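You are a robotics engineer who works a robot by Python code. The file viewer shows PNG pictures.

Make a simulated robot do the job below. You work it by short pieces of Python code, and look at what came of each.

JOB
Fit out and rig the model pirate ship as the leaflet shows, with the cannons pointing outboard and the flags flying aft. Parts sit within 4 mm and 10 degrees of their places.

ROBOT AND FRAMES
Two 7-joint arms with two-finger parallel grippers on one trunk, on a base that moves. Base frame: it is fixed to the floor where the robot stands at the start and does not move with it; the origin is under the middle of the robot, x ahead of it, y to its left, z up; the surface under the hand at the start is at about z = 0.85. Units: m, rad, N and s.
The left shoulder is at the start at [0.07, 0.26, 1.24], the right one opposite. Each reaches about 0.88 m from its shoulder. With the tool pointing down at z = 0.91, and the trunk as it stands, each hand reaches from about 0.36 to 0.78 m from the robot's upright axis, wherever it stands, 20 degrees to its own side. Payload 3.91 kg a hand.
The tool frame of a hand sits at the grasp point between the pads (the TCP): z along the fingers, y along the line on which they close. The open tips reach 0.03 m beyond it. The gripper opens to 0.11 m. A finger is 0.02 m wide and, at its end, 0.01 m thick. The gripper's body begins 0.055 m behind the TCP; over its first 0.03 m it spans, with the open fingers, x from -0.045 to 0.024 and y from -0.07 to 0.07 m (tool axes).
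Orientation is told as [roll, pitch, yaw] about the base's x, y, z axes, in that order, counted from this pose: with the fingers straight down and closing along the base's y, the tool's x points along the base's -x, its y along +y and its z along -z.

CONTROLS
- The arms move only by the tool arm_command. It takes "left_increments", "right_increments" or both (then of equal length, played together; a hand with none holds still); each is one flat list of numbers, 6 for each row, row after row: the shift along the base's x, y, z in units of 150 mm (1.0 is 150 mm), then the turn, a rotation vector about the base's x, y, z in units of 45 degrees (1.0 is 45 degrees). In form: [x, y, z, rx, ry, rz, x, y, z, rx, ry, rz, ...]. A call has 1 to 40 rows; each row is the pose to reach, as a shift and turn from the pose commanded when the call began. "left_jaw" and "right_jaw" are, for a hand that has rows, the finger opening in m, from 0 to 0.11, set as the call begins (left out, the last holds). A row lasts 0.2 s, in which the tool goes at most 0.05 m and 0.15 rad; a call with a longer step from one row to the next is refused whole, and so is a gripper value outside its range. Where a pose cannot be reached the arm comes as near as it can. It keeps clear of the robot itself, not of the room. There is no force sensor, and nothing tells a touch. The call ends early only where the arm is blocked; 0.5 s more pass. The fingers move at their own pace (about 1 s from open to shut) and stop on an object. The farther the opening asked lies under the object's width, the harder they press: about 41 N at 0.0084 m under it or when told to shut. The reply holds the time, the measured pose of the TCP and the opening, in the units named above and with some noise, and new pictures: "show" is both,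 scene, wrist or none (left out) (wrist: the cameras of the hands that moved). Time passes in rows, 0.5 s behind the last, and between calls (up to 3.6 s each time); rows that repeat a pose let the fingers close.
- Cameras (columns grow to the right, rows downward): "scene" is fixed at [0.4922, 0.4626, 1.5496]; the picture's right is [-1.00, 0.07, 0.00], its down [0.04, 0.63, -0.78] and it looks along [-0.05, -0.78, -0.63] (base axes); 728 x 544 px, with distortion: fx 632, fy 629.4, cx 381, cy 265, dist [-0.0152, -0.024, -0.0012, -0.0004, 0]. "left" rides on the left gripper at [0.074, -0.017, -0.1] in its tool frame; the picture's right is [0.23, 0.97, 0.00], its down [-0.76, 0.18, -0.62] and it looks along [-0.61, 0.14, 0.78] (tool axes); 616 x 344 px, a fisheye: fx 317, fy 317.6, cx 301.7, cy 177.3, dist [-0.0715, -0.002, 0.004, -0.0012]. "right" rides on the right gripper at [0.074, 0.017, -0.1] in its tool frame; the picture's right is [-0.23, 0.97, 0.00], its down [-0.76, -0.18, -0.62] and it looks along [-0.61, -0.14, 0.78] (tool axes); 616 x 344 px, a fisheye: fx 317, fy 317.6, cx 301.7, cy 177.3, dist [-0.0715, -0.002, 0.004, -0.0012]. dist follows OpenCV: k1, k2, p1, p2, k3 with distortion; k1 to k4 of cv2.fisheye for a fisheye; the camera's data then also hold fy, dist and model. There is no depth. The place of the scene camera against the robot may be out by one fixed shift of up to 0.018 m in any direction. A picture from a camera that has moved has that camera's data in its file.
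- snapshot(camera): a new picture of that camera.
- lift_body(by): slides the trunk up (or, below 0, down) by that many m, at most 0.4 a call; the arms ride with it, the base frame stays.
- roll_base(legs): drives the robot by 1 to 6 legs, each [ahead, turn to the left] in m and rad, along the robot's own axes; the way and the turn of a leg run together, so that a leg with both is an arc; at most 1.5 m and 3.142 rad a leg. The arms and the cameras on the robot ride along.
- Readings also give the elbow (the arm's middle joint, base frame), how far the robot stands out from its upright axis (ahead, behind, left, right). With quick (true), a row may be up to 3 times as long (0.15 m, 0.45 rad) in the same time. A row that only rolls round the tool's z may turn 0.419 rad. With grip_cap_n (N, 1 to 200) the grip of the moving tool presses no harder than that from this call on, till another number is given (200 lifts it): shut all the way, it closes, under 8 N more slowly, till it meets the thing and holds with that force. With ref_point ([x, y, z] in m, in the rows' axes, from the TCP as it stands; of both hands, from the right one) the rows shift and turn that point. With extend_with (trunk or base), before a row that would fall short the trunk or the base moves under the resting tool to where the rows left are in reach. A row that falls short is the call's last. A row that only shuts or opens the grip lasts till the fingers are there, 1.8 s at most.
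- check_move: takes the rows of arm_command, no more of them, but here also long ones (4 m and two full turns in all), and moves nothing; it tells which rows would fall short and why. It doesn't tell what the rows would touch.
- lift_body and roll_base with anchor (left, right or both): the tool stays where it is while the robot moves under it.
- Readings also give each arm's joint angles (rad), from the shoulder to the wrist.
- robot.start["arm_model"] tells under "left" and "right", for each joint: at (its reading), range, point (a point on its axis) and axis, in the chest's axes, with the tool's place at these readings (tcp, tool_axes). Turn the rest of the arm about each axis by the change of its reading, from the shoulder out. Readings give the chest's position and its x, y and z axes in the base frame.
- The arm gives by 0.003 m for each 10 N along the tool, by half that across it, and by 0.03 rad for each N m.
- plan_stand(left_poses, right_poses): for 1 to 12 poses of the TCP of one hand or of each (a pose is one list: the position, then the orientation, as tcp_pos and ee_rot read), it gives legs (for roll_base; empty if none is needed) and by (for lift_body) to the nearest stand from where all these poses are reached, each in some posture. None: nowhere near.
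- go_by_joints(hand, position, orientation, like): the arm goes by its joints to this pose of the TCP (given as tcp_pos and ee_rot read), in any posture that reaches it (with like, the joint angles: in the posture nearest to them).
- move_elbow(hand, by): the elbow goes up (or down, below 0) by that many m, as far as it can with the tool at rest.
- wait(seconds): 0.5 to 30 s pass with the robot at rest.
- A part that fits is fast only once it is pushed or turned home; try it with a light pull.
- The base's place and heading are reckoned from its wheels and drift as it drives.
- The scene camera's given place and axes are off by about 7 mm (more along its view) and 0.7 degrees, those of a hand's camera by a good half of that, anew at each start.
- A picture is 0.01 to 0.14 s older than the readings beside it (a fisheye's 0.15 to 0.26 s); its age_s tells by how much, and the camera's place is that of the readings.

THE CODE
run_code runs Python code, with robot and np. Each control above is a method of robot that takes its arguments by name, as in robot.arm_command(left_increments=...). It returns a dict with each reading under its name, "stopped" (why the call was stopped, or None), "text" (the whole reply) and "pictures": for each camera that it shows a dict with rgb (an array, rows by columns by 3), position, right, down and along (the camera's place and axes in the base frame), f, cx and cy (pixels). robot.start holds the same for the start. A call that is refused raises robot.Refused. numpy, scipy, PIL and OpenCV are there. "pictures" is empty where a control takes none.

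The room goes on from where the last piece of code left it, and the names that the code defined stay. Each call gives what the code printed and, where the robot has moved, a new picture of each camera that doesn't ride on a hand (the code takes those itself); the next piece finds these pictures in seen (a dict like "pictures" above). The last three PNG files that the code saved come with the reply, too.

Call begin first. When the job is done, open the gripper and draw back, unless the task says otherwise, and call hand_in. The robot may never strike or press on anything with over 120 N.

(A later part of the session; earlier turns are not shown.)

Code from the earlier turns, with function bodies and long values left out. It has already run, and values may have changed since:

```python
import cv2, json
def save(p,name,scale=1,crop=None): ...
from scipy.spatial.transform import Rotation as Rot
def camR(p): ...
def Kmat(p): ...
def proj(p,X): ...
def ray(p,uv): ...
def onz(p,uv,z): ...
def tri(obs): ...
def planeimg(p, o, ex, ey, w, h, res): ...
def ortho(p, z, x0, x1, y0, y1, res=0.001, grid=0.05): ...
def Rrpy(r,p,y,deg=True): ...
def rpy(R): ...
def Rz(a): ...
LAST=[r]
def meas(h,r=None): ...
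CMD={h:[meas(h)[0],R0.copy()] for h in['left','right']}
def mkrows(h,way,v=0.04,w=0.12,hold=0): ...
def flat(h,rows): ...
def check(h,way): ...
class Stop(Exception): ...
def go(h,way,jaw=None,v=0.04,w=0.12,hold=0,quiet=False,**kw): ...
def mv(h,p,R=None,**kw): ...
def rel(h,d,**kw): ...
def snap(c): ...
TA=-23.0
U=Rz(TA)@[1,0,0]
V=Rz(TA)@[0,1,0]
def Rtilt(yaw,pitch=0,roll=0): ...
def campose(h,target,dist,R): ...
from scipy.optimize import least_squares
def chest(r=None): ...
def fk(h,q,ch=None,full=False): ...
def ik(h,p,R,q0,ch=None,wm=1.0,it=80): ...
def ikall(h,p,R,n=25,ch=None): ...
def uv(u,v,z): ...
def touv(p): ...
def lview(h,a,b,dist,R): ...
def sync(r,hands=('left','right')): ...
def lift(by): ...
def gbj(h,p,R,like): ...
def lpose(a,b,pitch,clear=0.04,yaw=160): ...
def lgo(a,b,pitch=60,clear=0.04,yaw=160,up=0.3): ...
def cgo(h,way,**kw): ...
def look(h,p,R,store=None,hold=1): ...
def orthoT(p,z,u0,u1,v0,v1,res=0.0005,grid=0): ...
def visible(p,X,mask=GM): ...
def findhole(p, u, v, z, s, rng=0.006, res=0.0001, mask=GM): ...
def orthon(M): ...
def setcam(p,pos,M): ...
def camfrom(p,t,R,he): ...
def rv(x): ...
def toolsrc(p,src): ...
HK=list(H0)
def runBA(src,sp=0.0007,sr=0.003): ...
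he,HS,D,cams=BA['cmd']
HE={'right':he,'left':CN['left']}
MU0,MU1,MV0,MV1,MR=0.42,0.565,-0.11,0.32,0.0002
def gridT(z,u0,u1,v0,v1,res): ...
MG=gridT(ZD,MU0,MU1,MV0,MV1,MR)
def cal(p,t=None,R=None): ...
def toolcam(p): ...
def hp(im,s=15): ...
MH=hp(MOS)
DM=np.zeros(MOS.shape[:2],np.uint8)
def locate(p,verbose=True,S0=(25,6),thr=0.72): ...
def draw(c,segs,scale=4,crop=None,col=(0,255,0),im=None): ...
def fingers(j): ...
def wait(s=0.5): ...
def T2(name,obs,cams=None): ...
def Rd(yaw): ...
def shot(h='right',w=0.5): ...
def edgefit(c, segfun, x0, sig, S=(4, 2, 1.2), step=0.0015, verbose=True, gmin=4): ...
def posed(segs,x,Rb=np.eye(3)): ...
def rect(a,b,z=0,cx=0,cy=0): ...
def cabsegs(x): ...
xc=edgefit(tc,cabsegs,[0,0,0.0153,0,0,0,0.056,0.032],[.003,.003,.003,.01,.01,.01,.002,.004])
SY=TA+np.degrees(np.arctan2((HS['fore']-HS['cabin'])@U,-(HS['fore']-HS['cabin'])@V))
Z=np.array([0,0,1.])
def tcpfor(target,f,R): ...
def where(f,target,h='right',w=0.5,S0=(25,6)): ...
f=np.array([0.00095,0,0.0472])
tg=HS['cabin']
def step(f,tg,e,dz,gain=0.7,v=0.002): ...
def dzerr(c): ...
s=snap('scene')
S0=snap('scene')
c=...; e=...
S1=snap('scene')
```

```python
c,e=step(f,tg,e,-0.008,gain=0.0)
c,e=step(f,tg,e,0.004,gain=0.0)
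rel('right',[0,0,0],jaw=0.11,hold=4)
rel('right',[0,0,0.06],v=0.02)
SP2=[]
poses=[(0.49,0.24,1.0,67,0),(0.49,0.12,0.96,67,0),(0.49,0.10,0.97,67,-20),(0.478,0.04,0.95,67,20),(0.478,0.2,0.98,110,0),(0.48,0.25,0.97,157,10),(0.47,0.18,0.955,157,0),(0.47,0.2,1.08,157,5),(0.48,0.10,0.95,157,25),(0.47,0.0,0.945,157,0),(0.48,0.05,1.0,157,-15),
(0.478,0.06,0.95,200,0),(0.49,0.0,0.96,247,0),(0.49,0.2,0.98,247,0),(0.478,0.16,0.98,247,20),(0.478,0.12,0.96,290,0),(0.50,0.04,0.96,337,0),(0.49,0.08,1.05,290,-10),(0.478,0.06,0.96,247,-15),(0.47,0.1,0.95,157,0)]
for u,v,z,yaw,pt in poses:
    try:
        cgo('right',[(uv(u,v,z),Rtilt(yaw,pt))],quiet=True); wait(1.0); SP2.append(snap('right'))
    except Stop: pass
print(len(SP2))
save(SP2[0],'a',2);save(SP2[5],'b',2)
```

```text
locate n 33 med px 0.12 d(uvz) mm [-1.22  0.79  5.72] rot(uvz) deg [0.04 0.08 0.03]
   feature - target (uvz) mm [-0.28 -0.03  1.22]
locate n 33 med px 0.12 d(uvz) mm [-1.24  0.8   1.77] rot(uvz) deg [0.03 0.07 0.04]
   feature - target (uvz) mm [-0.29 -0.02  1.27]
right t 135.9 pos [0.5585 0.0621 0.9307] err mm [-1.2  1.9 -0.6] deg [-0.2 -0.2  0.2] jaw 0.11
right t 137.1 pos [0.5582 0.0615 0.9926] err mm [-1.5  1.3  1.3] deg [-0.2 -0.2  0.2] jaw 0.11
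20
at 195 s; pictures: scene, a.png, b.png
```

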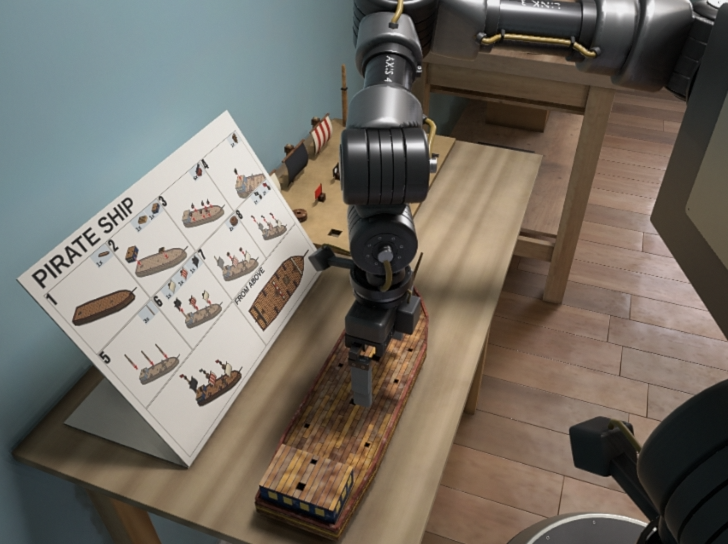

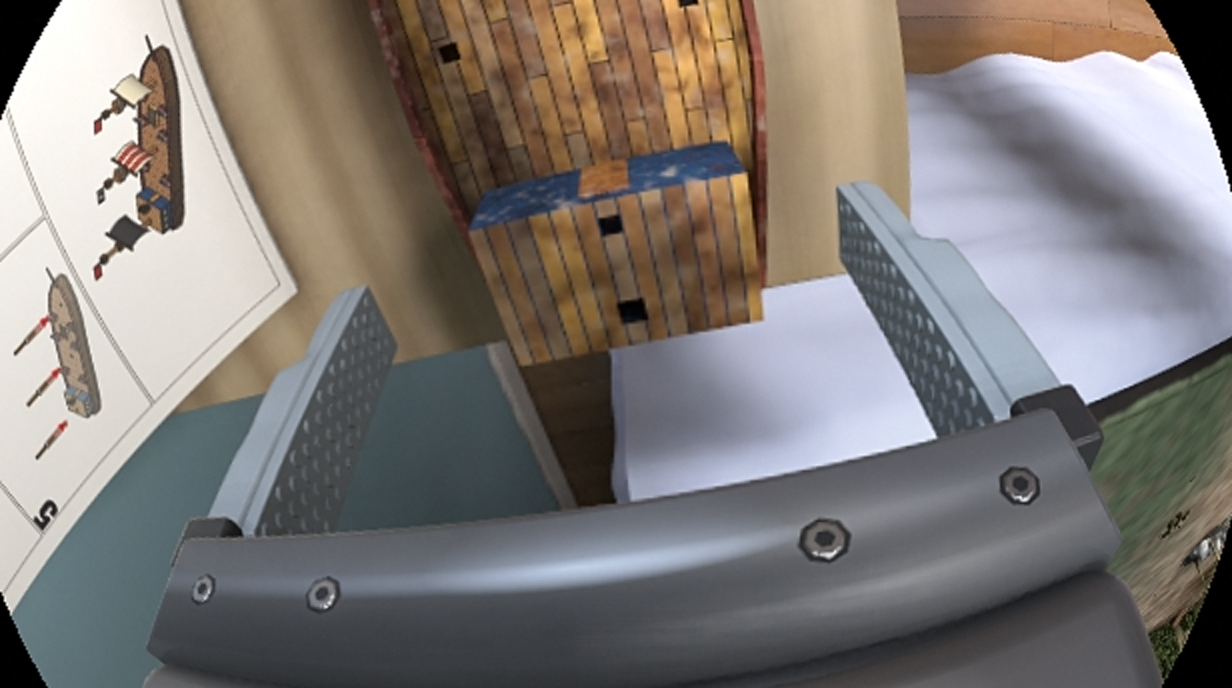

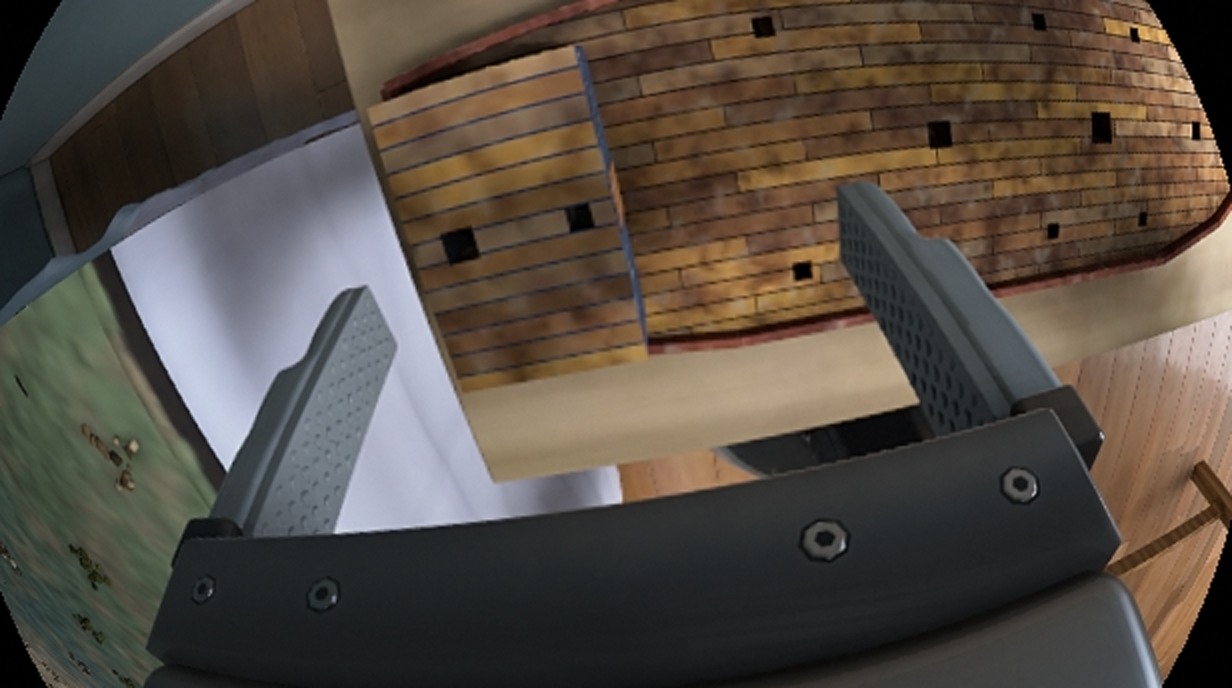

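```python
DM[:, :int((MV1-0.24)/MR)]=0
LC=[locate(p) for p in SP2]
LC=[c for c in LC if c is not None]
Pc=HS['main']
def hefit(LC,src='cmd'):
    def res(x):
        s=1+x[0]; he=(HE['right'][0]+x[1:4],HE['right'][1]@rv(x[4:7])); out=[]
        for c in LC:
            t,R=toolsrc(c,src)
            pos=Pc+x[7:10]+s*(rv(x[10:13])@(c['position']-Pc)); M=camR(c)@rv(x[10:13]).T
            Rt=M.T@he[1]; tt=pos-Rt@he[0]
            out.append(np.r_[(tt-t)/0.0006,Rot.from_matrix(Rt@R.T).as_rotvec()/0.0015])
        return np.concatenate(out)
    s=least_squares(res,np.zeros(13),x_scale=0.001); cov=np.linalg.inv(s.jac.T@s.jac)
    E=s.fun.reshape(-1,6)
    print(src,'x',np.round(s.x*1000,2),'\n  sd',np.round(np.sqrt(np.diag(cov))*1000,2),'rms mm',E[:,:3].std(0)*0.6,np.degrees(E[:,3:].std(0)*0.0015))
    return s.x
for src in['read','pic','fk','cmd']: xh=hefit(LC,src)
def cabw(x):
    L,W=x[6],x[7]; return posed(rect(L,W),np.r_[x[:3]+HS['cabin'],x[3:6]],Rd(SY+90))
use=[LC[i] for i in(0,1,4,5,7)]
xr=edgefit(use,lambda x,j:cabw(x),[0,0,0.033,0,0,0,0.056,0.088],[.003,.003,.003,.01,.01,.01,.002,.002],S=(3,1.5))
```

```text
locate n 69 med px 0.04 d(uvz) mm [ 0.11 -0.33 -0.12] rot(uvz) deg [0.03 0.1  0.02]
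locate n 288 med px 0.04 d(uvz) mm [ 1.63 -1.39 -1.62] rot(uvz) deg [-0.13  0.1   0.1 ]
locate n 277 med px 0.04 d(uvz) mm [ 1.27 -2.26 -0.93] rot(uvz) deg [-0.27  0.3   0.08]
locate n 232 med px 0.05 d(uvz) mm [0.24 0.11 0.01] rot(uvz) deg [ 0.02 -0.01  0.01]
locate n 139 med px 0.03 d(uvz) mm [-0.5  -0.38  1.63] rot(uvz) deg [ 0.02  0.25 -0.21]
locate n 302 med px 0.04 d(uvz) mm [-1.49 -0.11 -0.89] rot(uvz) deg [0.2  0.03 0.01]
locate n 312 med px 0.04 d(uvz) mm [-1.24 -3.38 -0.59] rot(uvz) deg [ 0.11 -0.02  0.09]
locate n 336 med px 0.04 d(uvz) mm [-2.06 -1.18 -1.16] rot(uvz) deg [0.17 0.07 0.1 ]
locate n 386 med px 0.04 d(uvz) mm [-3.05 -3.51 -0.44] rot(uvz) deg [0.1  0.14 0.04]
locate n 435 med px 0.04 d(uvz) mm [ 1.6  -3.78  0.64] rot(uvz) deg [-0.13 -0.04  0.11]
locate n 348 med px 0.03 d(uvz) mm [ 0.73 -1.78  0.67] rot(uvz) deg [-0.08 -0.31  0.11]
locate n 295 med px 0.04 d(uvz) mm [ 0.36 -2.64  0.48] rot(uvz) deg [-0.06 -0.24 -0.23]
locate n 145 med px 0.05 d(uvz) mm [ 0.3  -2.    0.24] rot(uvz) deg [ 0.06 -0.17 -0.2 ]
locate n 335 med px 0.04 d(uvz) mm [-0.8   1.59  1.21] rot(uvz) deg [ 0.01 -0.11  0.26]
locate n 276 med px 0.04 d(uvz) mm [-0.06  0.43  0.56] rot(uvz) deg [0.14 0.12 0.17]
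locate n 364 med px 0.04 d(uvz) mm [-0.43 -0.94 -0.56] rot(uvz) deg [-0.24  0.1   0.17]
locate n 373 med px 0.04 d(uvz) mm [-0.76 -1.52 -0.01] rot(uvz) deg [-0.07  0.08  0.01]
locate n 219 med px 0.03 d(uvz) mm [-0.89 -1.1   0.22] rot(uvz) deg [-0.09 -0.37  0.01]
locate n 218 med px 0.04 d(uvz) mm [-0.93 -0.3  -1.45] rot(uvz) deg [-0.08 -0.01  0.24]
locate n 376 med px 0.04 d(uvz) mm [-0.35 -1.43 -0.38] rot(uvz) deg [ 0.15  0.1  -0.01]
read x [-6.09 -0.68  0.2  -0.99  3.65  0.6  -7.56  0.2   0.54  1.6   0.33 -0.98 -6.28] 
  sd [1.69 0.17 0.16 0.71 0.35 0.35 1.29 0.15 0.15 0.76 0.35 0.35 1.27] rms mm [0.6599 0.5902 0.5513] [0.0854 0.0797 0.0599]
pic x [ 0.    2.39  0.84 -5.98 -3.16  0.38 -7.66  0.    0.    0.   -0.    0.    0.  ] 
  sd [1.69 0.17 0.16 0.71 0.35 0.35 1.29 0.15 0.15 0.76 0.35 0.35 1.27] rms mm [0. 0. 0.] [0. 0. 0.]
fk x [-5.56 -0.63  0.05 -1.02  3.07  1.4  -7.28  0.36  0.91  0.36  0.34 -0.71 -6.03] 
  sd [1.69 0.17 0.16 0.71 0.35 0.35 1.29 0.15 0.15 0.76 0.35 0.35 1.27] rms mm [0.313  0.4568 1.1301] [0.0898 0.0772 0.0609]
cmd x [-9.6  -0.51  0.35 -2.83  0.45 -0.17 -6.41  0.75  0.79  4.65  0.19 -0.25 -7.01] 
  sd [1.69 0.17 0.16 0.71 0.35 0.35 1.29 0.15 0.15 0.76 0.35 0.35 1.27] rms mm [1.0149 0.9348 0.8847] [0.1319 0.1434 0.1286]
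edgefit n 738 med px 0.18 x [ 0.08  0.48 32.29 -5.97  2.91  2.49 56.76 88.83]
at 195 s; pictures: none, as the robot has not moved
```

```python
_snap=snap
def snap(c):
    p=_snap(c)
    if c!='scene': p['pic0']=toolsrc(p,'pic'); p['ch']=chest()
    return p
for p,c in zip(SP2,LC): c['pic0']=toolsrc(p,'pic')
def best(p):
    a=p['tcp']; b=p['pic0']; k=fk(p['hand'],p['q'],p.get('ch'))
    t=(a[0]+b[0]+k[0]*[1.5,1.5,0.3])/np.array([3.5,3.5,2.3])
    return t,Rot.from_matrix([a[1],b[1],orthon(k[1])]).mean().as_matrix()
def hefit2(LC,srcf,s):
    def res(x):
        he=(HE['right'][0]+x[1:4],HE['right'][1]@rv(x[4:7])); out=[]
        for c in LC:
            t,R=srcf(c)
            pos=Pc+x[7:10]+s*(rv(x[10:13])@(c['position']-Pc)); M=camR(c)@rv(x[10:13]).T
            Rt=M.T@he[1]; tt=pos-Rt@he[0]
            out.append(np.r_[(tt-t)/0.0005,Rot.from_matrix(Rt@R.T).as_rotvec()/0.0012])
        return np.r_[np.concatenate(out),x[0]/1e-5]
    s_=least_squares(res,np.zeros(13),x_scale=0.001); E=s_.fun[:-1].reshape(-1,6)
    print('x',np.round(s_.x*1000,2),'rms mm',E[:,:3].std(0)*0.5,np.degrees(E[:,3:].std(0)*0.0012))
    return s_.x
hefit2(LC,lambda c:c['pic0'],0.9925)
xh=hefit2(LC,best,0.9925)
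for c in LC: print(np.round(touv(best(c)[0]-c['cmd'][0])*1000,1),np.round(np.degrees(touv(Rot.from_matrix(best(c)[1]@c['cmd'][1].T).as_rotvec())),2))
print(LAST[0]['text'])
```

```text
x [ 0.   -0.34  0.11 -0.34  5.04 -0.33 -6.92 -1.09  0.83  0.43  0.46 -0.42 -4.73] rms mm [0.5865 0.5003 0.6572] [0.0737 0.0842 0.0535]
x [ 0.   -0.62  0.1  -0.85  3.92  0.56 -7.34 -0.12  0.76  1.24  0.38 -0.7  -5.77] rms mm [0.3239 0.3506 0.3621] [0.0722 0.0711 0.042 ]
[ 0.1  0.3 -1. ] [-0.04 -0.15  0.2 ]
[ 1.6 -0.7 -2.1] [-0.07 -0.15  0.18]
[ 0.8 -1.5 -1.6] [-0.28 -0.07  0.07]
[-0.6  0.9 -1.3] [ 0.14 -0.16  0.1 ]
[-0.9 -0.6  0.9] [ 0.15 -0.09 -0.09]
[-1.  -0.3 -1.6] [ 0.24 -0.    0.12]
[-1.5 -3.  -1.4] [ 0.33 -0.18  0.18]
[-2.6 -0.6 -2.8] [ 0.46 -0.12  0.25]
[-2.7 -2.5 -0.9] [0.2  0.08 0.17]
[ 1.  -1.7 -0.9] [ 0.08 -0.02  0.19]
[-0.9 -0.7 -0.9] [ 0.3  -0.32  0.13]
[-0.3 -1.1 -0.7] [ 0.14 -0.14 -0.09]
[-1.   0.1 -0.9] [ 0.21  0.   -0.19]
[-0.5  2.   0.4] [-0.04  0.15  0.29]
[-0.1  1.5  0.6] [0.06 0.1  0.25]
[-0.8 -0.4 -1.5] [-0.31  0.31  0.24]
[-1.9 -0.9 -1.1] [-0.13  0.06  0.16]
[-1.4 -0.5 -1.6] [-0.23 -0.04  0.02]
[-1.7  0.8 -2.3] [0.03 0.38 0.26]
[-1.2  0.1 -1.2] [0.41 0.08 0.09]
time_s: 195.2
left_tcp_pos: [0.359, 0.3503, 1.1522]
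left_ee_rot: [0.002, -0.003, 1.57]
left_gripper_width: 0.11
left_joint angles: [2.506, 0.951, -2.18, 2.431, -1.318, 0.473, -1.765]
left_elbow: [0.2259, 0.5528, 1.4471]
right_tcp_pos: [0.4707, -0.0909, 0.9489]
right_ee_rot: [-0.007, 0.0, 2.743]
right_gripper_width: 0.11
right_joint angles: [1.689, 0.211, -1.943, 1.841, -1.199, 0.019, 0.442]
right_elbow: [0.4453, -0.3105, 1.2987]
trunk travel left (down, up): [-0.778, 0.162]
robot x, y, heading: [-0.0006, 0.0007, 0.0]
stands out: [0.558, 0.284, 0.631, 0.376]
chest position: [0.0006, 0.0002, 1.2662]
chest axes: [[1.0, 0.0, -0.0002], [0.0, 1.0, -0.0002], [0.0002, 0.0002, 1.0]]
at 195 s; pictures: none, as the robot has not moved
```

```python
HE['right']=(HE['right'][0]+xh[1:4],HE['right'][1]@rv(xh[4:7]))
def shipT(X): return Pc+xh[7:10]+0.9925*((np.array(X)-Pc)@rv([0,0,xh[12]]).T)
MG=shipT(MG); HS={k:shipT(v) for k,v in HS.items()}; ZD=HS['main'][2]
SY=TA+np.degrees(np.arctan2((HS['fore']-HS['cabin'])@U,-(HS['fore']-HS['cabin'])@V)); print('ship yaw',SY,'deck',ZD)
for k in HK: print(k,touv(HS[k]))
def cal(p,t=None,R=None):
    if t is None: t,R=best(p) if 'pic0' in p else p['cmd']
    q=camfrom(p,t,R,HE[p['hand']]); q['tool']=(np.array(t),np.array(R)); return q
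import inspect
def locate(p,verbose=True,S0=(12,5),thr=0.72):
    t,R=best(p); t0,Ri=t.copy(),R.copy(); hw=40; x=np.zeros(6)
    ev=(MG[0,1]-MG[0,0]); eu=(MG[1,0]-MG[0,0])
    for S in S0:
        c=cal(p,t,R); m=proj(c,MG).astype(np.float32)
        im=cv2.remap(p['rgb'],m[...,0],m[...,1],cv2.INTER_CUBIC); g=hp(im)
        X=[];Y=[]
        for r_ in range(hw+S,g.shape[0]-hw-S,35):
            for c_ in range(hw+S,g.shape[1]-hw-S,40):
                if DM[r_-hw:r_+hw,c_-hw:c_+hw].min()==0: continue
                mm=m[[r_-hw,r_-hw,r_+hw,r_+hw],[c_-hw,c_+hw,c_-hw,c_+hw]]
                if mm[:,1].min()<1 or mm[:,1].max()>270 or np.hypot(mm[:,0]-302,mm[:,1]-177).max()>295: continue
                cc=cv2.matchTemplate(g[r_-hw-S:r_+hw+S+1,c_-hw-S:c_+hw+S+1],MH[r_-hw:r_+hw+1,c_-hw:c_+hw+1],cv2.TM_CCOEFF_NORMED)
                _,sc,_,(a,b)=cv2.minMaxLoc(cc)
                if sc<thr or a in(0,2*S) or b in(0,2*S): continue
                da=0.5*(cc[b,a-1]-cc[b,a+1])/(cc[b,a-1]-2*sc+cc[b,a+1]-1e-9); db=0.5*(cc[b-1,a]-cc[b+1,a])/(cc[b-1,a]-2*sc+cc[b+1,a]-1e-9)
                P=MG[r_,c_]; X.append(P); Y.append(proj(c,P+ev*(a+da-S)+eu*(b+db-S)))
        if len(X)<6:
            print('locate: few',len(X)); return None
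        X=np.array(X);Y=np.array(Y)
        def res(x): return np.r_[((proj(cal(p,t0+x[:3],rv(x[3:])@Ri),X)-Y)/0.3).ravel(),x[:3]/0.003,x[3:]/0.002]
        s=least_squares(res,x,x_scale=0.001,loss='cauchy'); x=s.x
        t,R=t0+x[:3],rv(x[3:])@Ri
    e=np.abs(s.fun[:-6])*0.3
    if verbose: print('loc n',len(X),'px %.2f'%np.median(e),'vs read',np.round(touv(x[:3])*1000,1),'vs cmd',np.round(touv(t-p['cmd'][0])*1000,1),'rot',np.round(np.degrees(touv(Rot.from_matrix(R@p['cmd'][1].T).as_rotvec())),2),end='')
    return cal(p,t,R)
def where(f,target,h='right',w=0.5,S0=(15,5)):
    p=shot(h,w); c=locate(p,S0=S0)
    if c is None: return p,None
    t,R=c['tool']; e=t+R@np.array(f)-target
    print('  | feat-target',np.round(touv(e)*1000,2))
    return c,e
def hover(p,R,h='right',**kw):
    cgo(h,[(p,R)],hold=2,quiet=True,**kw); return shot(h)
locate(shot()); print()
cgo('right',[(uv(0.5,0.0,1.02),Rd(157)),(uv(0.6,-0.3,1.0),Rd(157))],quiet=True)
G1=hover(uv(0.668,-0.385,0.95),Rd(157)); print(LAST[0]['right_joint angles'])
G2=hover(uv(0.668,-0.385,0.95),Rd(67))
save(np.vstack([G1['rgb'],G2['rgb']]),'a',2)
save(np.hstack([orthoT(c,0.871,0.635,0.705,-0.42,-0.35,0.0001,0.01) for c in(G1,G2)]),'b')
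```

```text
ship yaw -22.94324802758371 deck 0.885825620536376
cabin [0.4911 0.2736 0.8858]
main [0.4913 0.1376 0.8858]
grate [0.4912 0.0556 0.8858]
fore [ 0.4914 -0.0228  0.8858]
p1 [0.5313 0.1926 0.8858]
p2 [0.5313 0.0857 0.8858]
p3 [0.5313 0.0256 0.8858]
s1 [0.451  0.1927 0.8858]
s2 [0.4512 0.0858 0.8858]
s3 [0.4512 0.0254 0.8858]
loc n 376 px 0.04 vs read [ 0.4 -0.3  0. ] vs cmd [-0.8 -0.2 -1.1] rot [0.38 0.09 0.08]
[1.855, 1.162, -2.25, 1.358, -1.18, 0.195, -0.976]
at 205 s; pictures: scene, a.png, b.png
```

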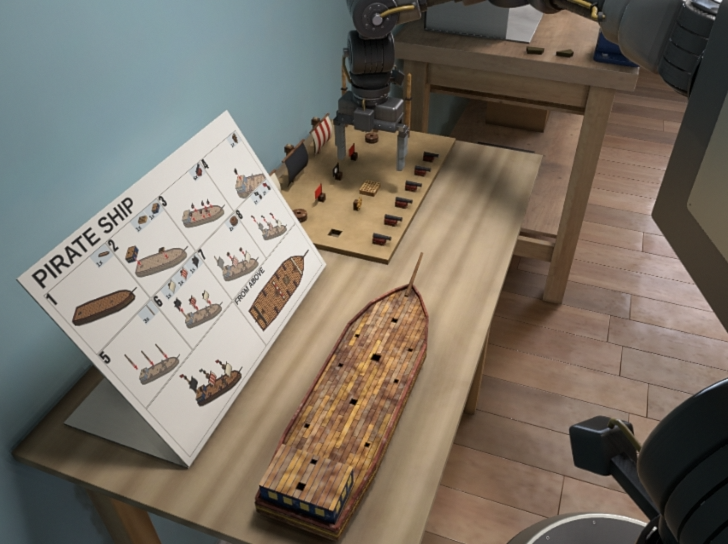

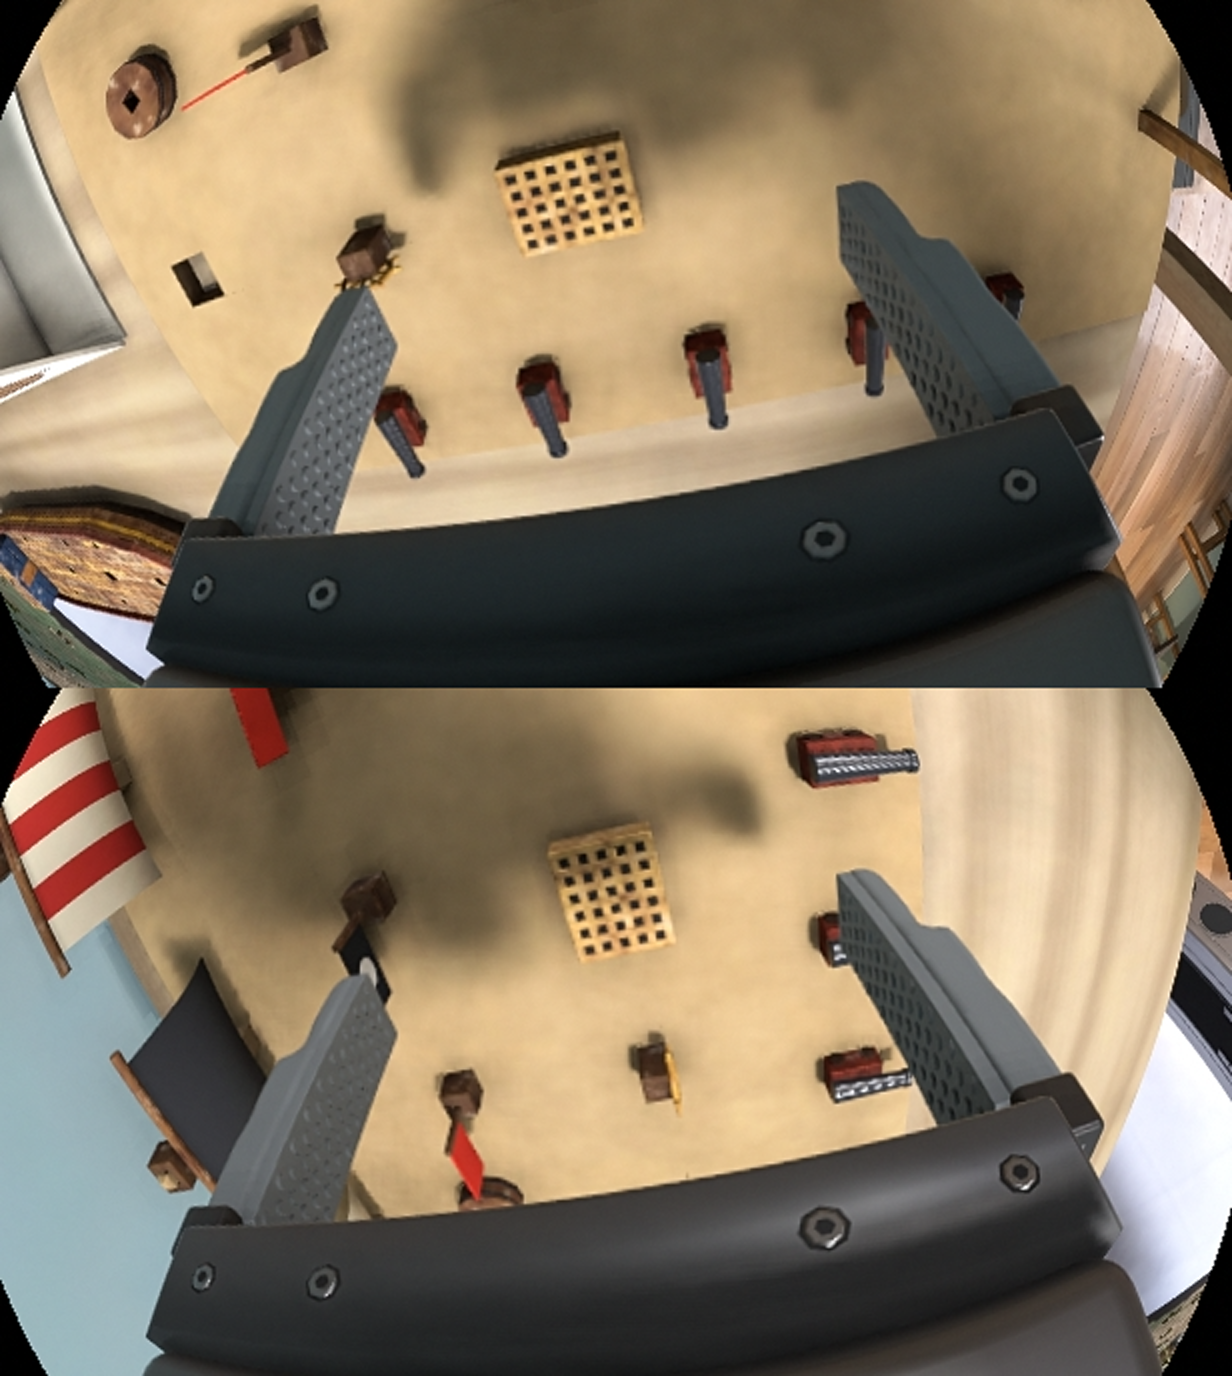

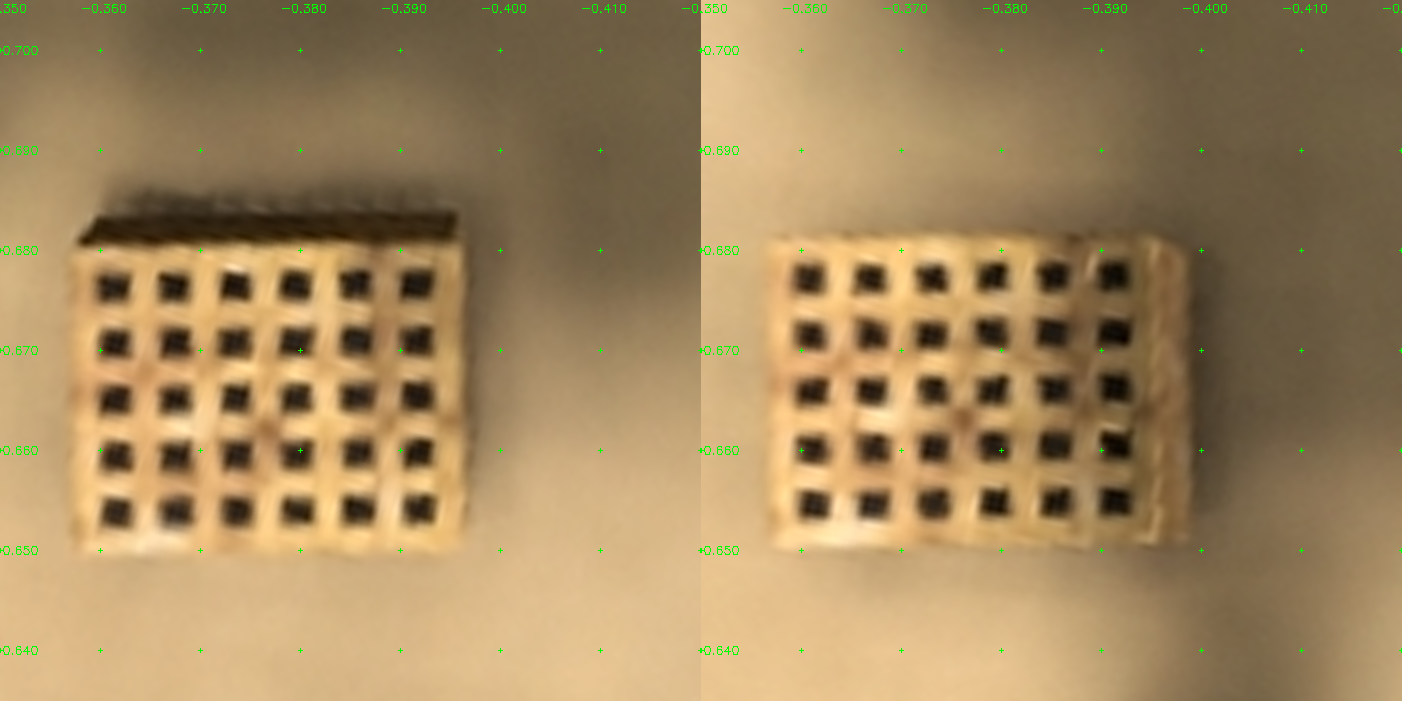

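```python
def goto(p,R=None,h='right',n=2,tol=0.0006,v=0.01,**kw):
    # move, then trim on averaged readings
    cgo(h,[(p,R)],hold=2,quiet=True,v=v,**kw)
    for k in range(n+1):
        c=shot(h); e=c['tool'][0]-np.array(p)
        if np.abs(e).max()<tol or k==n or np.linalg.norm(e)>0.005: break
        rel(h,-0.7*e,hold=2,quiet=True)
    print('goto err',np.round(touv(e)*1000,1),'jaw',LAST[0][h+'_gripper_width']); return c
def grip(j=0.0,cap=40,h='right'):
    rel(h,[0,0,0],jaw=j,grip_cap_n=cap,quiet=True); c=shot(h); print('grip',LAST[0][h+'_gripper_width']); return c
R=Rd(157.7)
cgo('right',[(uv(0.6659,-0.3767,0.94),R)],jaw=0.056,quiet=True)
A=goto(uv(0.6659,-0.3767,0.905),R)
save(orthoT(A,0.872,0.635,0.705,-0.42,-0.34,0.0001,0.01),'b')
A=goto(uv(0.6659,-0.3767,0.8948),R)
B=grip()
rel('right',[0,0,0.016],v=0.004,quiet=True); rel('right',[0,0,0.05],v=0.02,hold=2,quiet=True)
C=shot()
save(np.vstack([B['rgb'],C['rgb']]),'a',2)
```

```text
goto err [-0.1 -0.2  0.1] jaw 0.0565
goto err [-0.1  0.8  0.1] jaw 0.0565
grip 0.0369
at 220 s; pictures: scene, b.png, a.png
```

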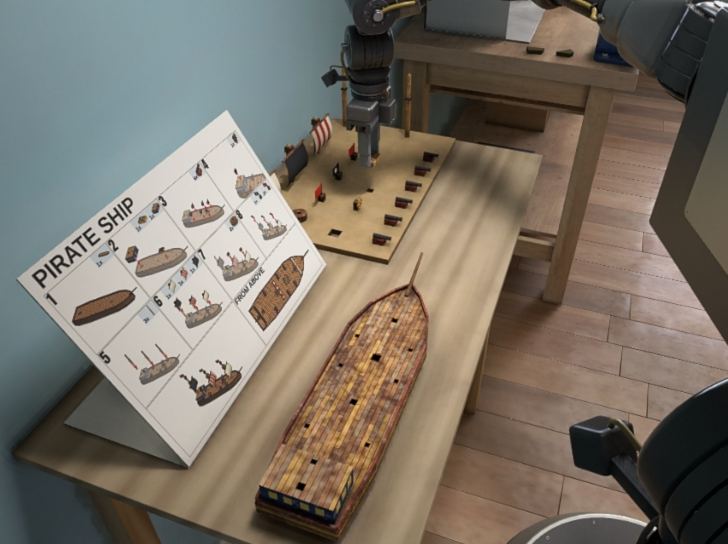

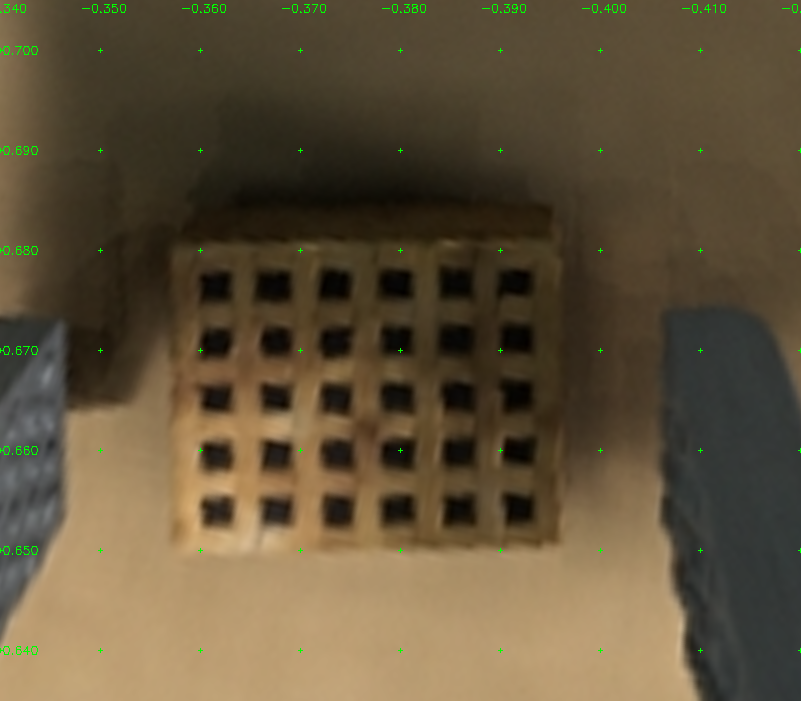

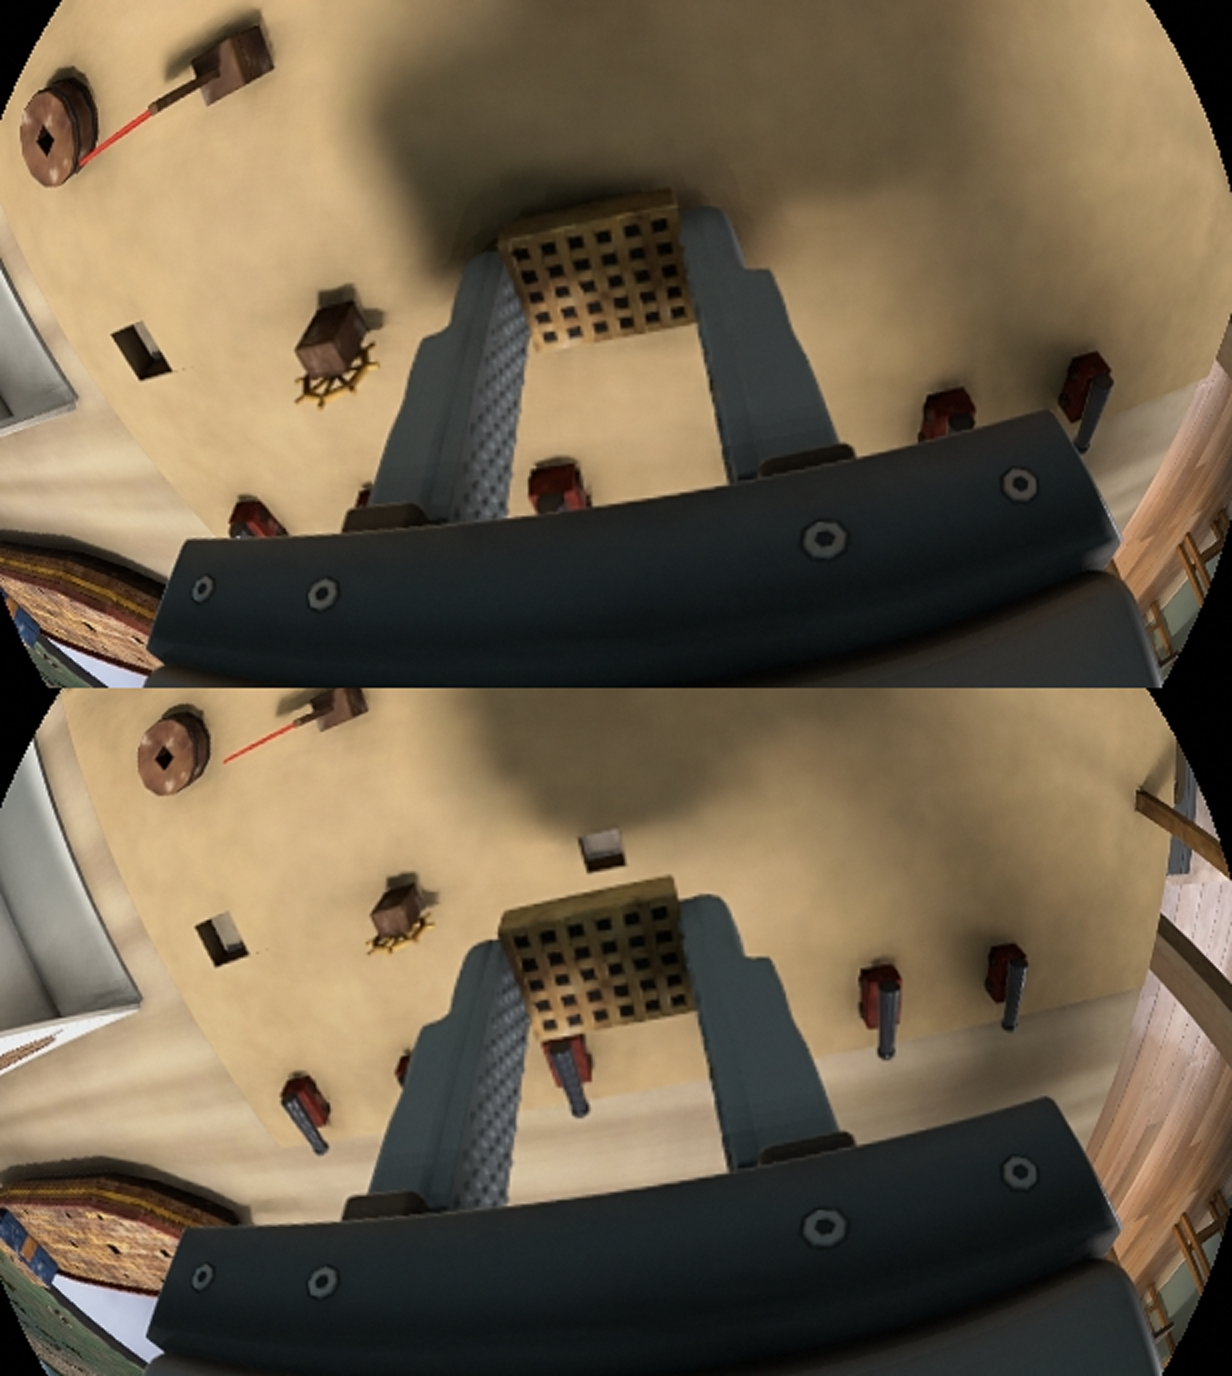

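```python
def grsegs(x):
    s=[]
    for i in range(5):
        for j in range(6): s+=rect(x[7],x[8],0,(i-2)*x[6],(j-2.5)*0.006)
    return posed(s,x)
tc=toolcam(C)
xg=edgefit(tc,grsegs,[0,0,0.0228,0,0,0,0.00562,0.003,0.003],[.002,.002,.002,.02,.02,.02,.00005,.0003,.0003],S=(2.5,1.5,1))
save(draw(tc,list(grsegs(xg))+list(posed(rect(0.030,0.038)+rect(0.03,0.038,0.010),xg)),8,(230,80,370,190)),'a')
print(findhole(C,0.666,-0.3767,0.862,0.0125,mask=None))
f=posed([0,0,0.010],xg); print(f)
tg=HS['grate']; R=Rd(SY+180)
cgo('right',[(uv(0.6,-0.3,1.0),R),(uv(0.49,-0.05,1.0),R),(tcpfor(tg+Z*0.04,f,R),R)],quiet=True)
cgo('right',[(tcpfor(tg+Z*0.015,f,R),R)],v=0.02,hold=2,quiet=True)
c,e=where(f,tg); save(c,'b',2)
```

```text
edgefit n 240 med px 0.19 x [ -0.52   0.02  22.87  -9.95 -17.18  -4.04   5.6    2.92   3.25]
(0.66435, -0.37645, 0.612360417842865)
[-0.0007  0.0001  0.0329]
loc n 373 px 0.04 vs read [ 0.2 -0.  -0.5] vs cmd [ 0.4  1.9 -2.4] rot [ 0.31 -0.15  0.26]  | feat-target [ 0.49  2.08 12.58]
at 225 s; pictures: scene, a.png, b.png
```

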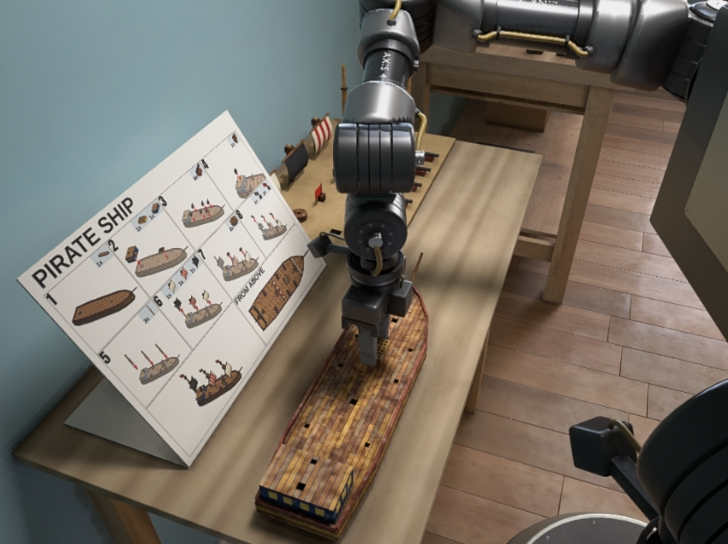

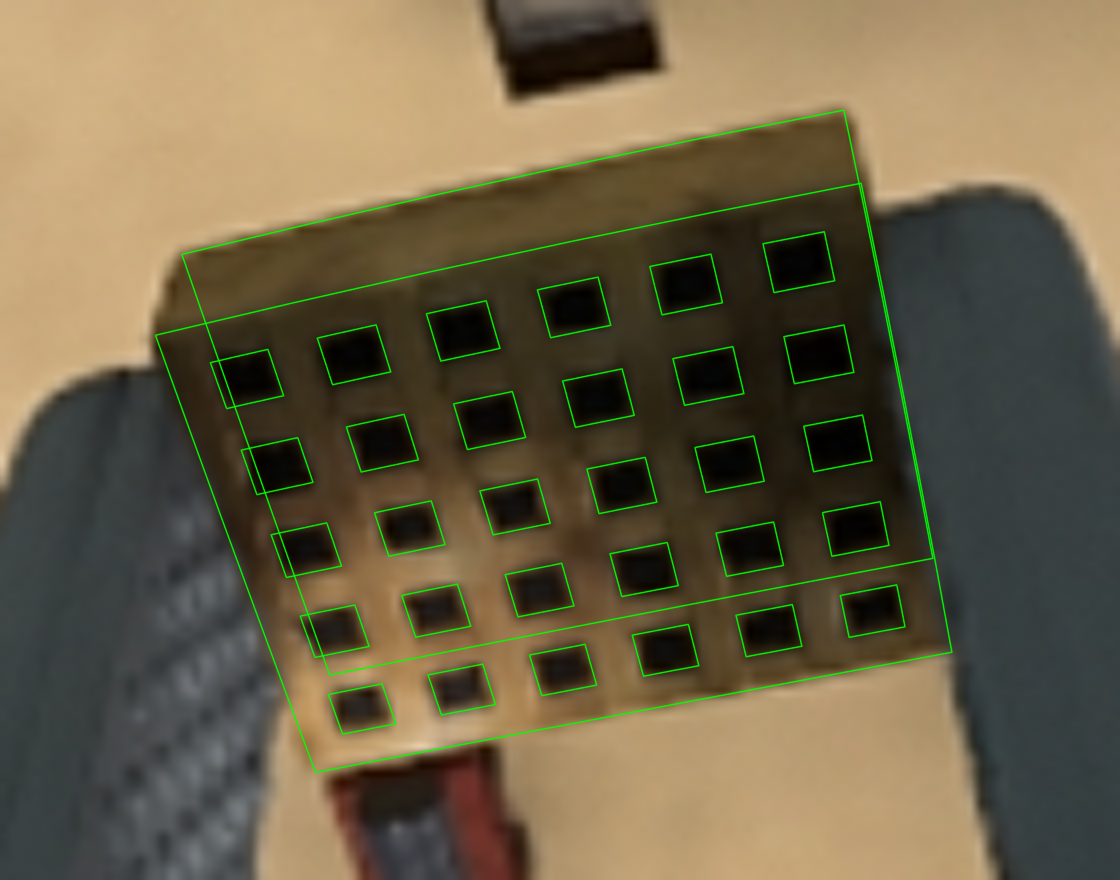

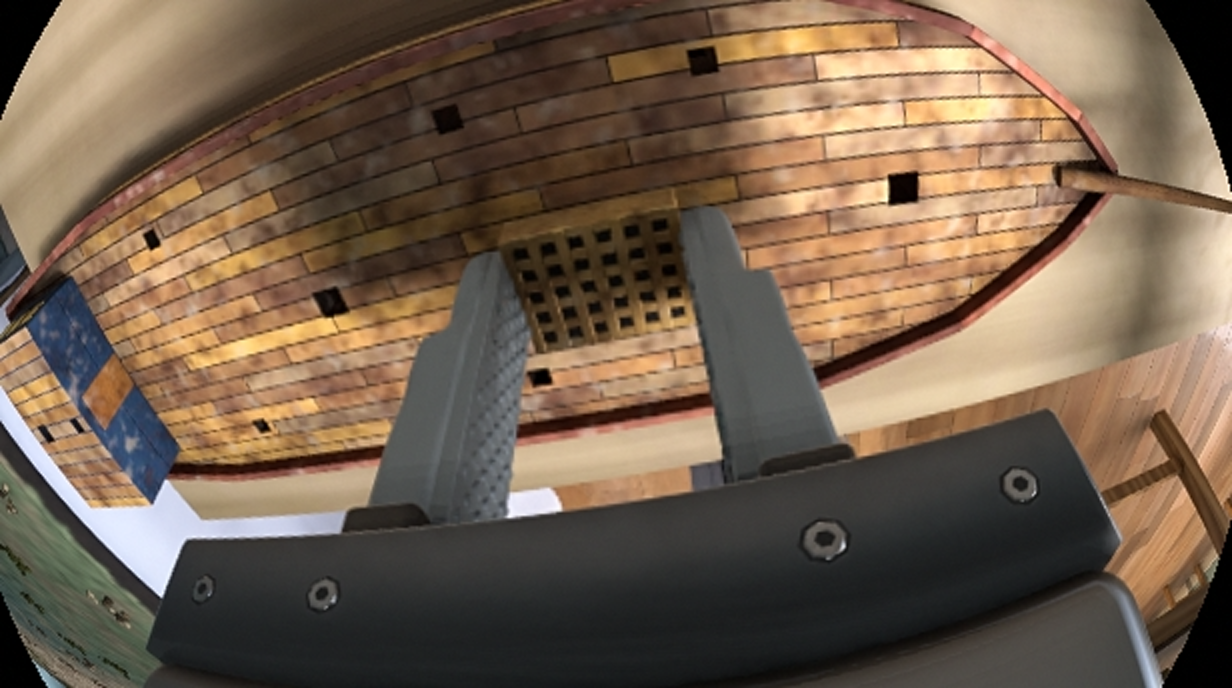

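```python
def resync(c,h='right'):
    CMD[h]=[c['tool'][0].copy(),c['tool'][1].copy()]
def align(f,tg,R,hz,tol=0.00035,n=6,wh=None):
    wh=wh or where
    for k in range(n):
        c,e=wh(f,tg)
        if e is None: raise Stop()
        resync(c)
        ra=np.linalg.norm(Rot.from_matrix(R@c['tool'][1].T).as_rotvec())
        if (np.abs(e[:2]).max()<tol and abs(e[2]-hz)<0.0012 and ra<0.005) or k==n-1: return c,e
        g=1.0 if k==0 else 0.7
        Rn=rv(g*Rot.from_matrix(R@c['tool'][1].T).as_rotvec())@c['tool'][1]
        P=tg+e-g*(e-Z*hz)
        mv('right',P-Rn@np.array(f),Rn,v=0.005,hold=2,quiet=True)
def lower(f,tg,c,e,dz=0.003,gain=0.4,press=0.005,wh=None,done=0.0012):
    wh=wh or where
    for k in range(40):
        lag=dzerr(c) if k else 0
        if lag>0.0028:
            if e[2]>done: print('JAM at',round(e[2]*1000,1)); return False,c,e
            break
        if e[2]<0.0003 and lag>0.001: break
        g=gain if lag<0.001 else 0
        rel('right',-g*np.array([e[0],e[1],0])-Z*(dz if lag<0.001 else 0.002),v=0.002,hold=1,quiet=True)
        c,e=wh(f,tg)
    if press>dzerr(c):
        rel('right',-Z*(press-dzerr(c)),v=0.002,hold=1,quiet=True); c,e=wh(f,tg)
    rel('right',Z*(dzerr(c)-0.0008),v=0.003,hold=1,quiet=True); c,e=wh(f,tg)
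    print('SEATED',round(e[2]*1000,2)); return True,c,e
c,e=align(f,tg,R,0.012)
ok,c,e=lower(f,tg,c,e)
xg2=edgefit(toolcam(c),grsegs,xg,[.002,.002,.002,.02,.02,.02,.00005,.0003,.0003],S=(2.5,1.5,1))
save(c,'a',2)
```

```text
loc n 375 px 0.04 vs read [ 0.1 -0.  -0.4] vs cmd [ 0.4  1.9 -2.2] rot [ 0.31 -0.17  0.25]  | feat-target [ 0.52  2.06 12.76]
loc n 374 px 0.04 vs read [ 0.   0.4 -0.4] vs cmd [-0.3 -0.3  0.5] rot [-0.35  0.13 -0.24]  | feat-target [-0.35 -0.49 12.46]
loc n 373 px 0.04 vs read [-0.2  0.8 -0.3] vs cmd [-0.2 -0.1  0.1] rot [0.23 0.27 0.33]  | feat-target [-0.44 -0.17 12.22]
loc n 372 px 0.04 vs read [-0.3  0.4 -0.8] vs cmd [-0.3 -0.3 -0. ] rot [ 0.24 -0.23 -0.32]  | feat-target [-0.28 -0.17 12.03]
loc n 373 px 0.04 vs read [0.9 0.1 0.1] vs cmd [-0.2  0.1 -0.1] rot [-0.27 -0.26  0.32]  | feat-target [-0.11 -0.12 11.88]
loc n 372 px 0.04 vs read [ 0.4  0.8 -0.3] vs cmd [0.2 0.2 0.8] rot [ 0.16  0.42 -0.32]  | feat-target [-0.12  0.23 12.72]
loc n 366 px 0.04 vs read [ 0.9  0.3 -0. ] vs cmd [ 0.5 -0.4  0.3] rot [-0.    0.01 -0.01]  | feat-target [ 0.39 -0.27 10.01]
loc n 372 px 0.04 vs read [0.8 0.3 0.2] vs cmd [-0.1 -1.1  0.7] rot [-0.   -0.02 -0.  ]  | feat-target [-0.35 -0.9   7.46]
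loc n 364 px 0.04 vs read [ 1.7  0.1 -0.4] vs cmd [ 0.2 -1.2 -0.2] rot [ 0.01 -0.    0.  ]  | feat-target [ 0.09 -0.59  3.53]
loc n 362 px 0.04 vs read [ 1.4 -0.3  0.3] vs cmd [ 0.4 -1.1  0.2] rot [-0.  0.  0.]  | feat-target [ 0.27 -0.29  0.87]
loc n 369 px 0.04 vs read [ 1.1  0.4 -0.3] vs cmd [ 0.5 -1.1  2. ] rot [-0.03 -0.11 -0.02]  | feat-target [ 0.37 -0.15 -0.25]
loc n 368 px 0.04 vs read [ 0.5  0.1 -0.9] vs cmd [ 0.4 -1.   4.9] rot [-0.04 -0.33 -0.02]  | feat-target [ 0.37 -0.1  -0.33]
loc n 363 px 0.04 vs read [ 0.1 -0.2  0.1] vs cmd [-0.2 -0.8  0.9] rot [-0.07 -0.1  -0.  ]  | feat-target [-0.36  0.16 -0.22]
SEATED -0.22
edgefit n 238 med px 0.20 x [-0.51  0.04 22.93 -8.62 -9.36 -4.49  5.62  2.88  3.2 ]
at 240 s; pictures: scene, a.png
```

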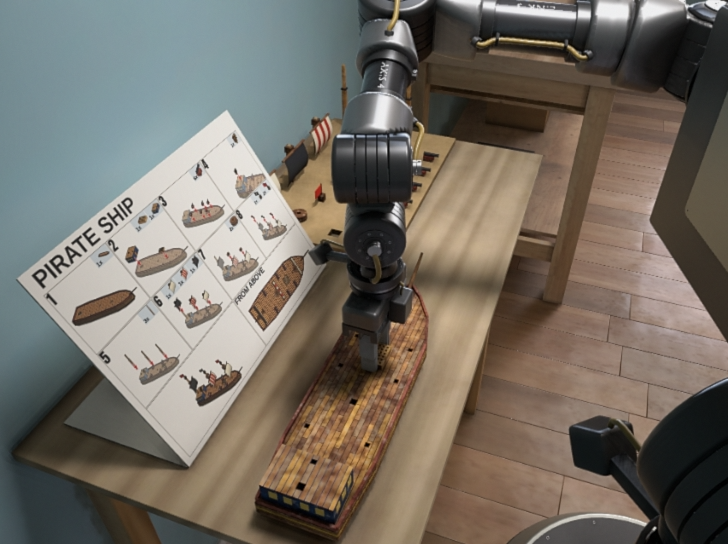

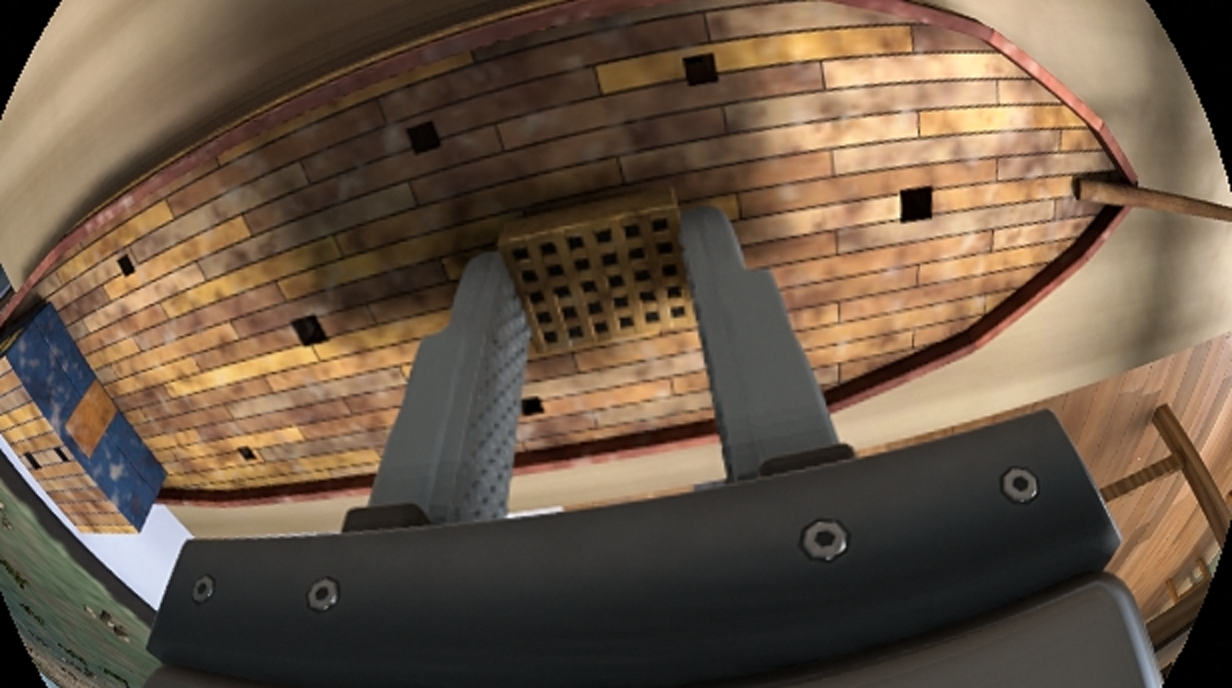

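```python
rel('right',Z*0.0035,v=0.002,hold=1,quiet=True); c,e=where(f,tg)
rel('right',-Z*0.007,v=0.002,hold=1,quiet=True); c,e=where(f,tg)
rel('right',Z*0.0035,v=0.002,hold=1,quiet=True); c,e=where(f,tg)
def release(j,up=0.05,h='right'):
    rel(h,[0,0,0],jaw=j,hold=3,quiet=True); rel(h,Z*0.012,v=0.006,quiet=True); rel(h,Z*(up-0.012),v=0.025,hold=1,quiet=True)
release(0.052,0.06)
c=shot(); c=locate(c); resync(c); save(c,'a',2)
DM[int((MU1-0.512)/MR):int((MU1-0.47)/MR),int((MV1-0.078)/MR):int((MV1-0.033)/MR)]=0
cgo('right',[(uv(0.5,0.0,1.0),Rd(157)),(uv(0.59,-0.27,0.98),Rd(157))],quiet=True,jaw=0.08)
K1=hover(uv(0.59,-0.305,0.925),Rd(157))
K2=hover(uv(0.59,-0.275,0.925),Rd(67))
K3=hover(uv(0.59,-0.40,0.925),Rtilt(67,-25))
save(np.vstack([K1['rgb'][:230],K2['rgb'][:230],K3['rgb'][:230]]),'b',2.2)
```

```text
loc n 362 px 0.04 vs read [ 0.3  0.3 -0.1] vs cmd [-0.1 -0.8  0.3] rot [-0.04  0.03  0.01]  | feat-target [-0.32  0.16  2.71]
loc n 364 px 0.04 vs read [ 0.1 -0.1 -0.8] vs cmd [-0.1 -0.8  4.3] rot [-0.04 -0.32 -0.02]  | feat-target [-0.17  0.15 -0.32]
loc n 363 px 0.04 vs read [ 0.  -0.4 -0.6] vs cmd [-0.3 -0.8  0.8] rot [-0.07 -0.31  0.04]  | feat-target [-0.35  0.14 -0.29]
loc n 386 px 0.04 vs read [ 0.  -0.1  0.2] vs cmd [ 0.8 -2.1  0.1] rot [-0.13 -0.26  0.03]
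at 257 s; pictures: scene, a.png, b.png
```

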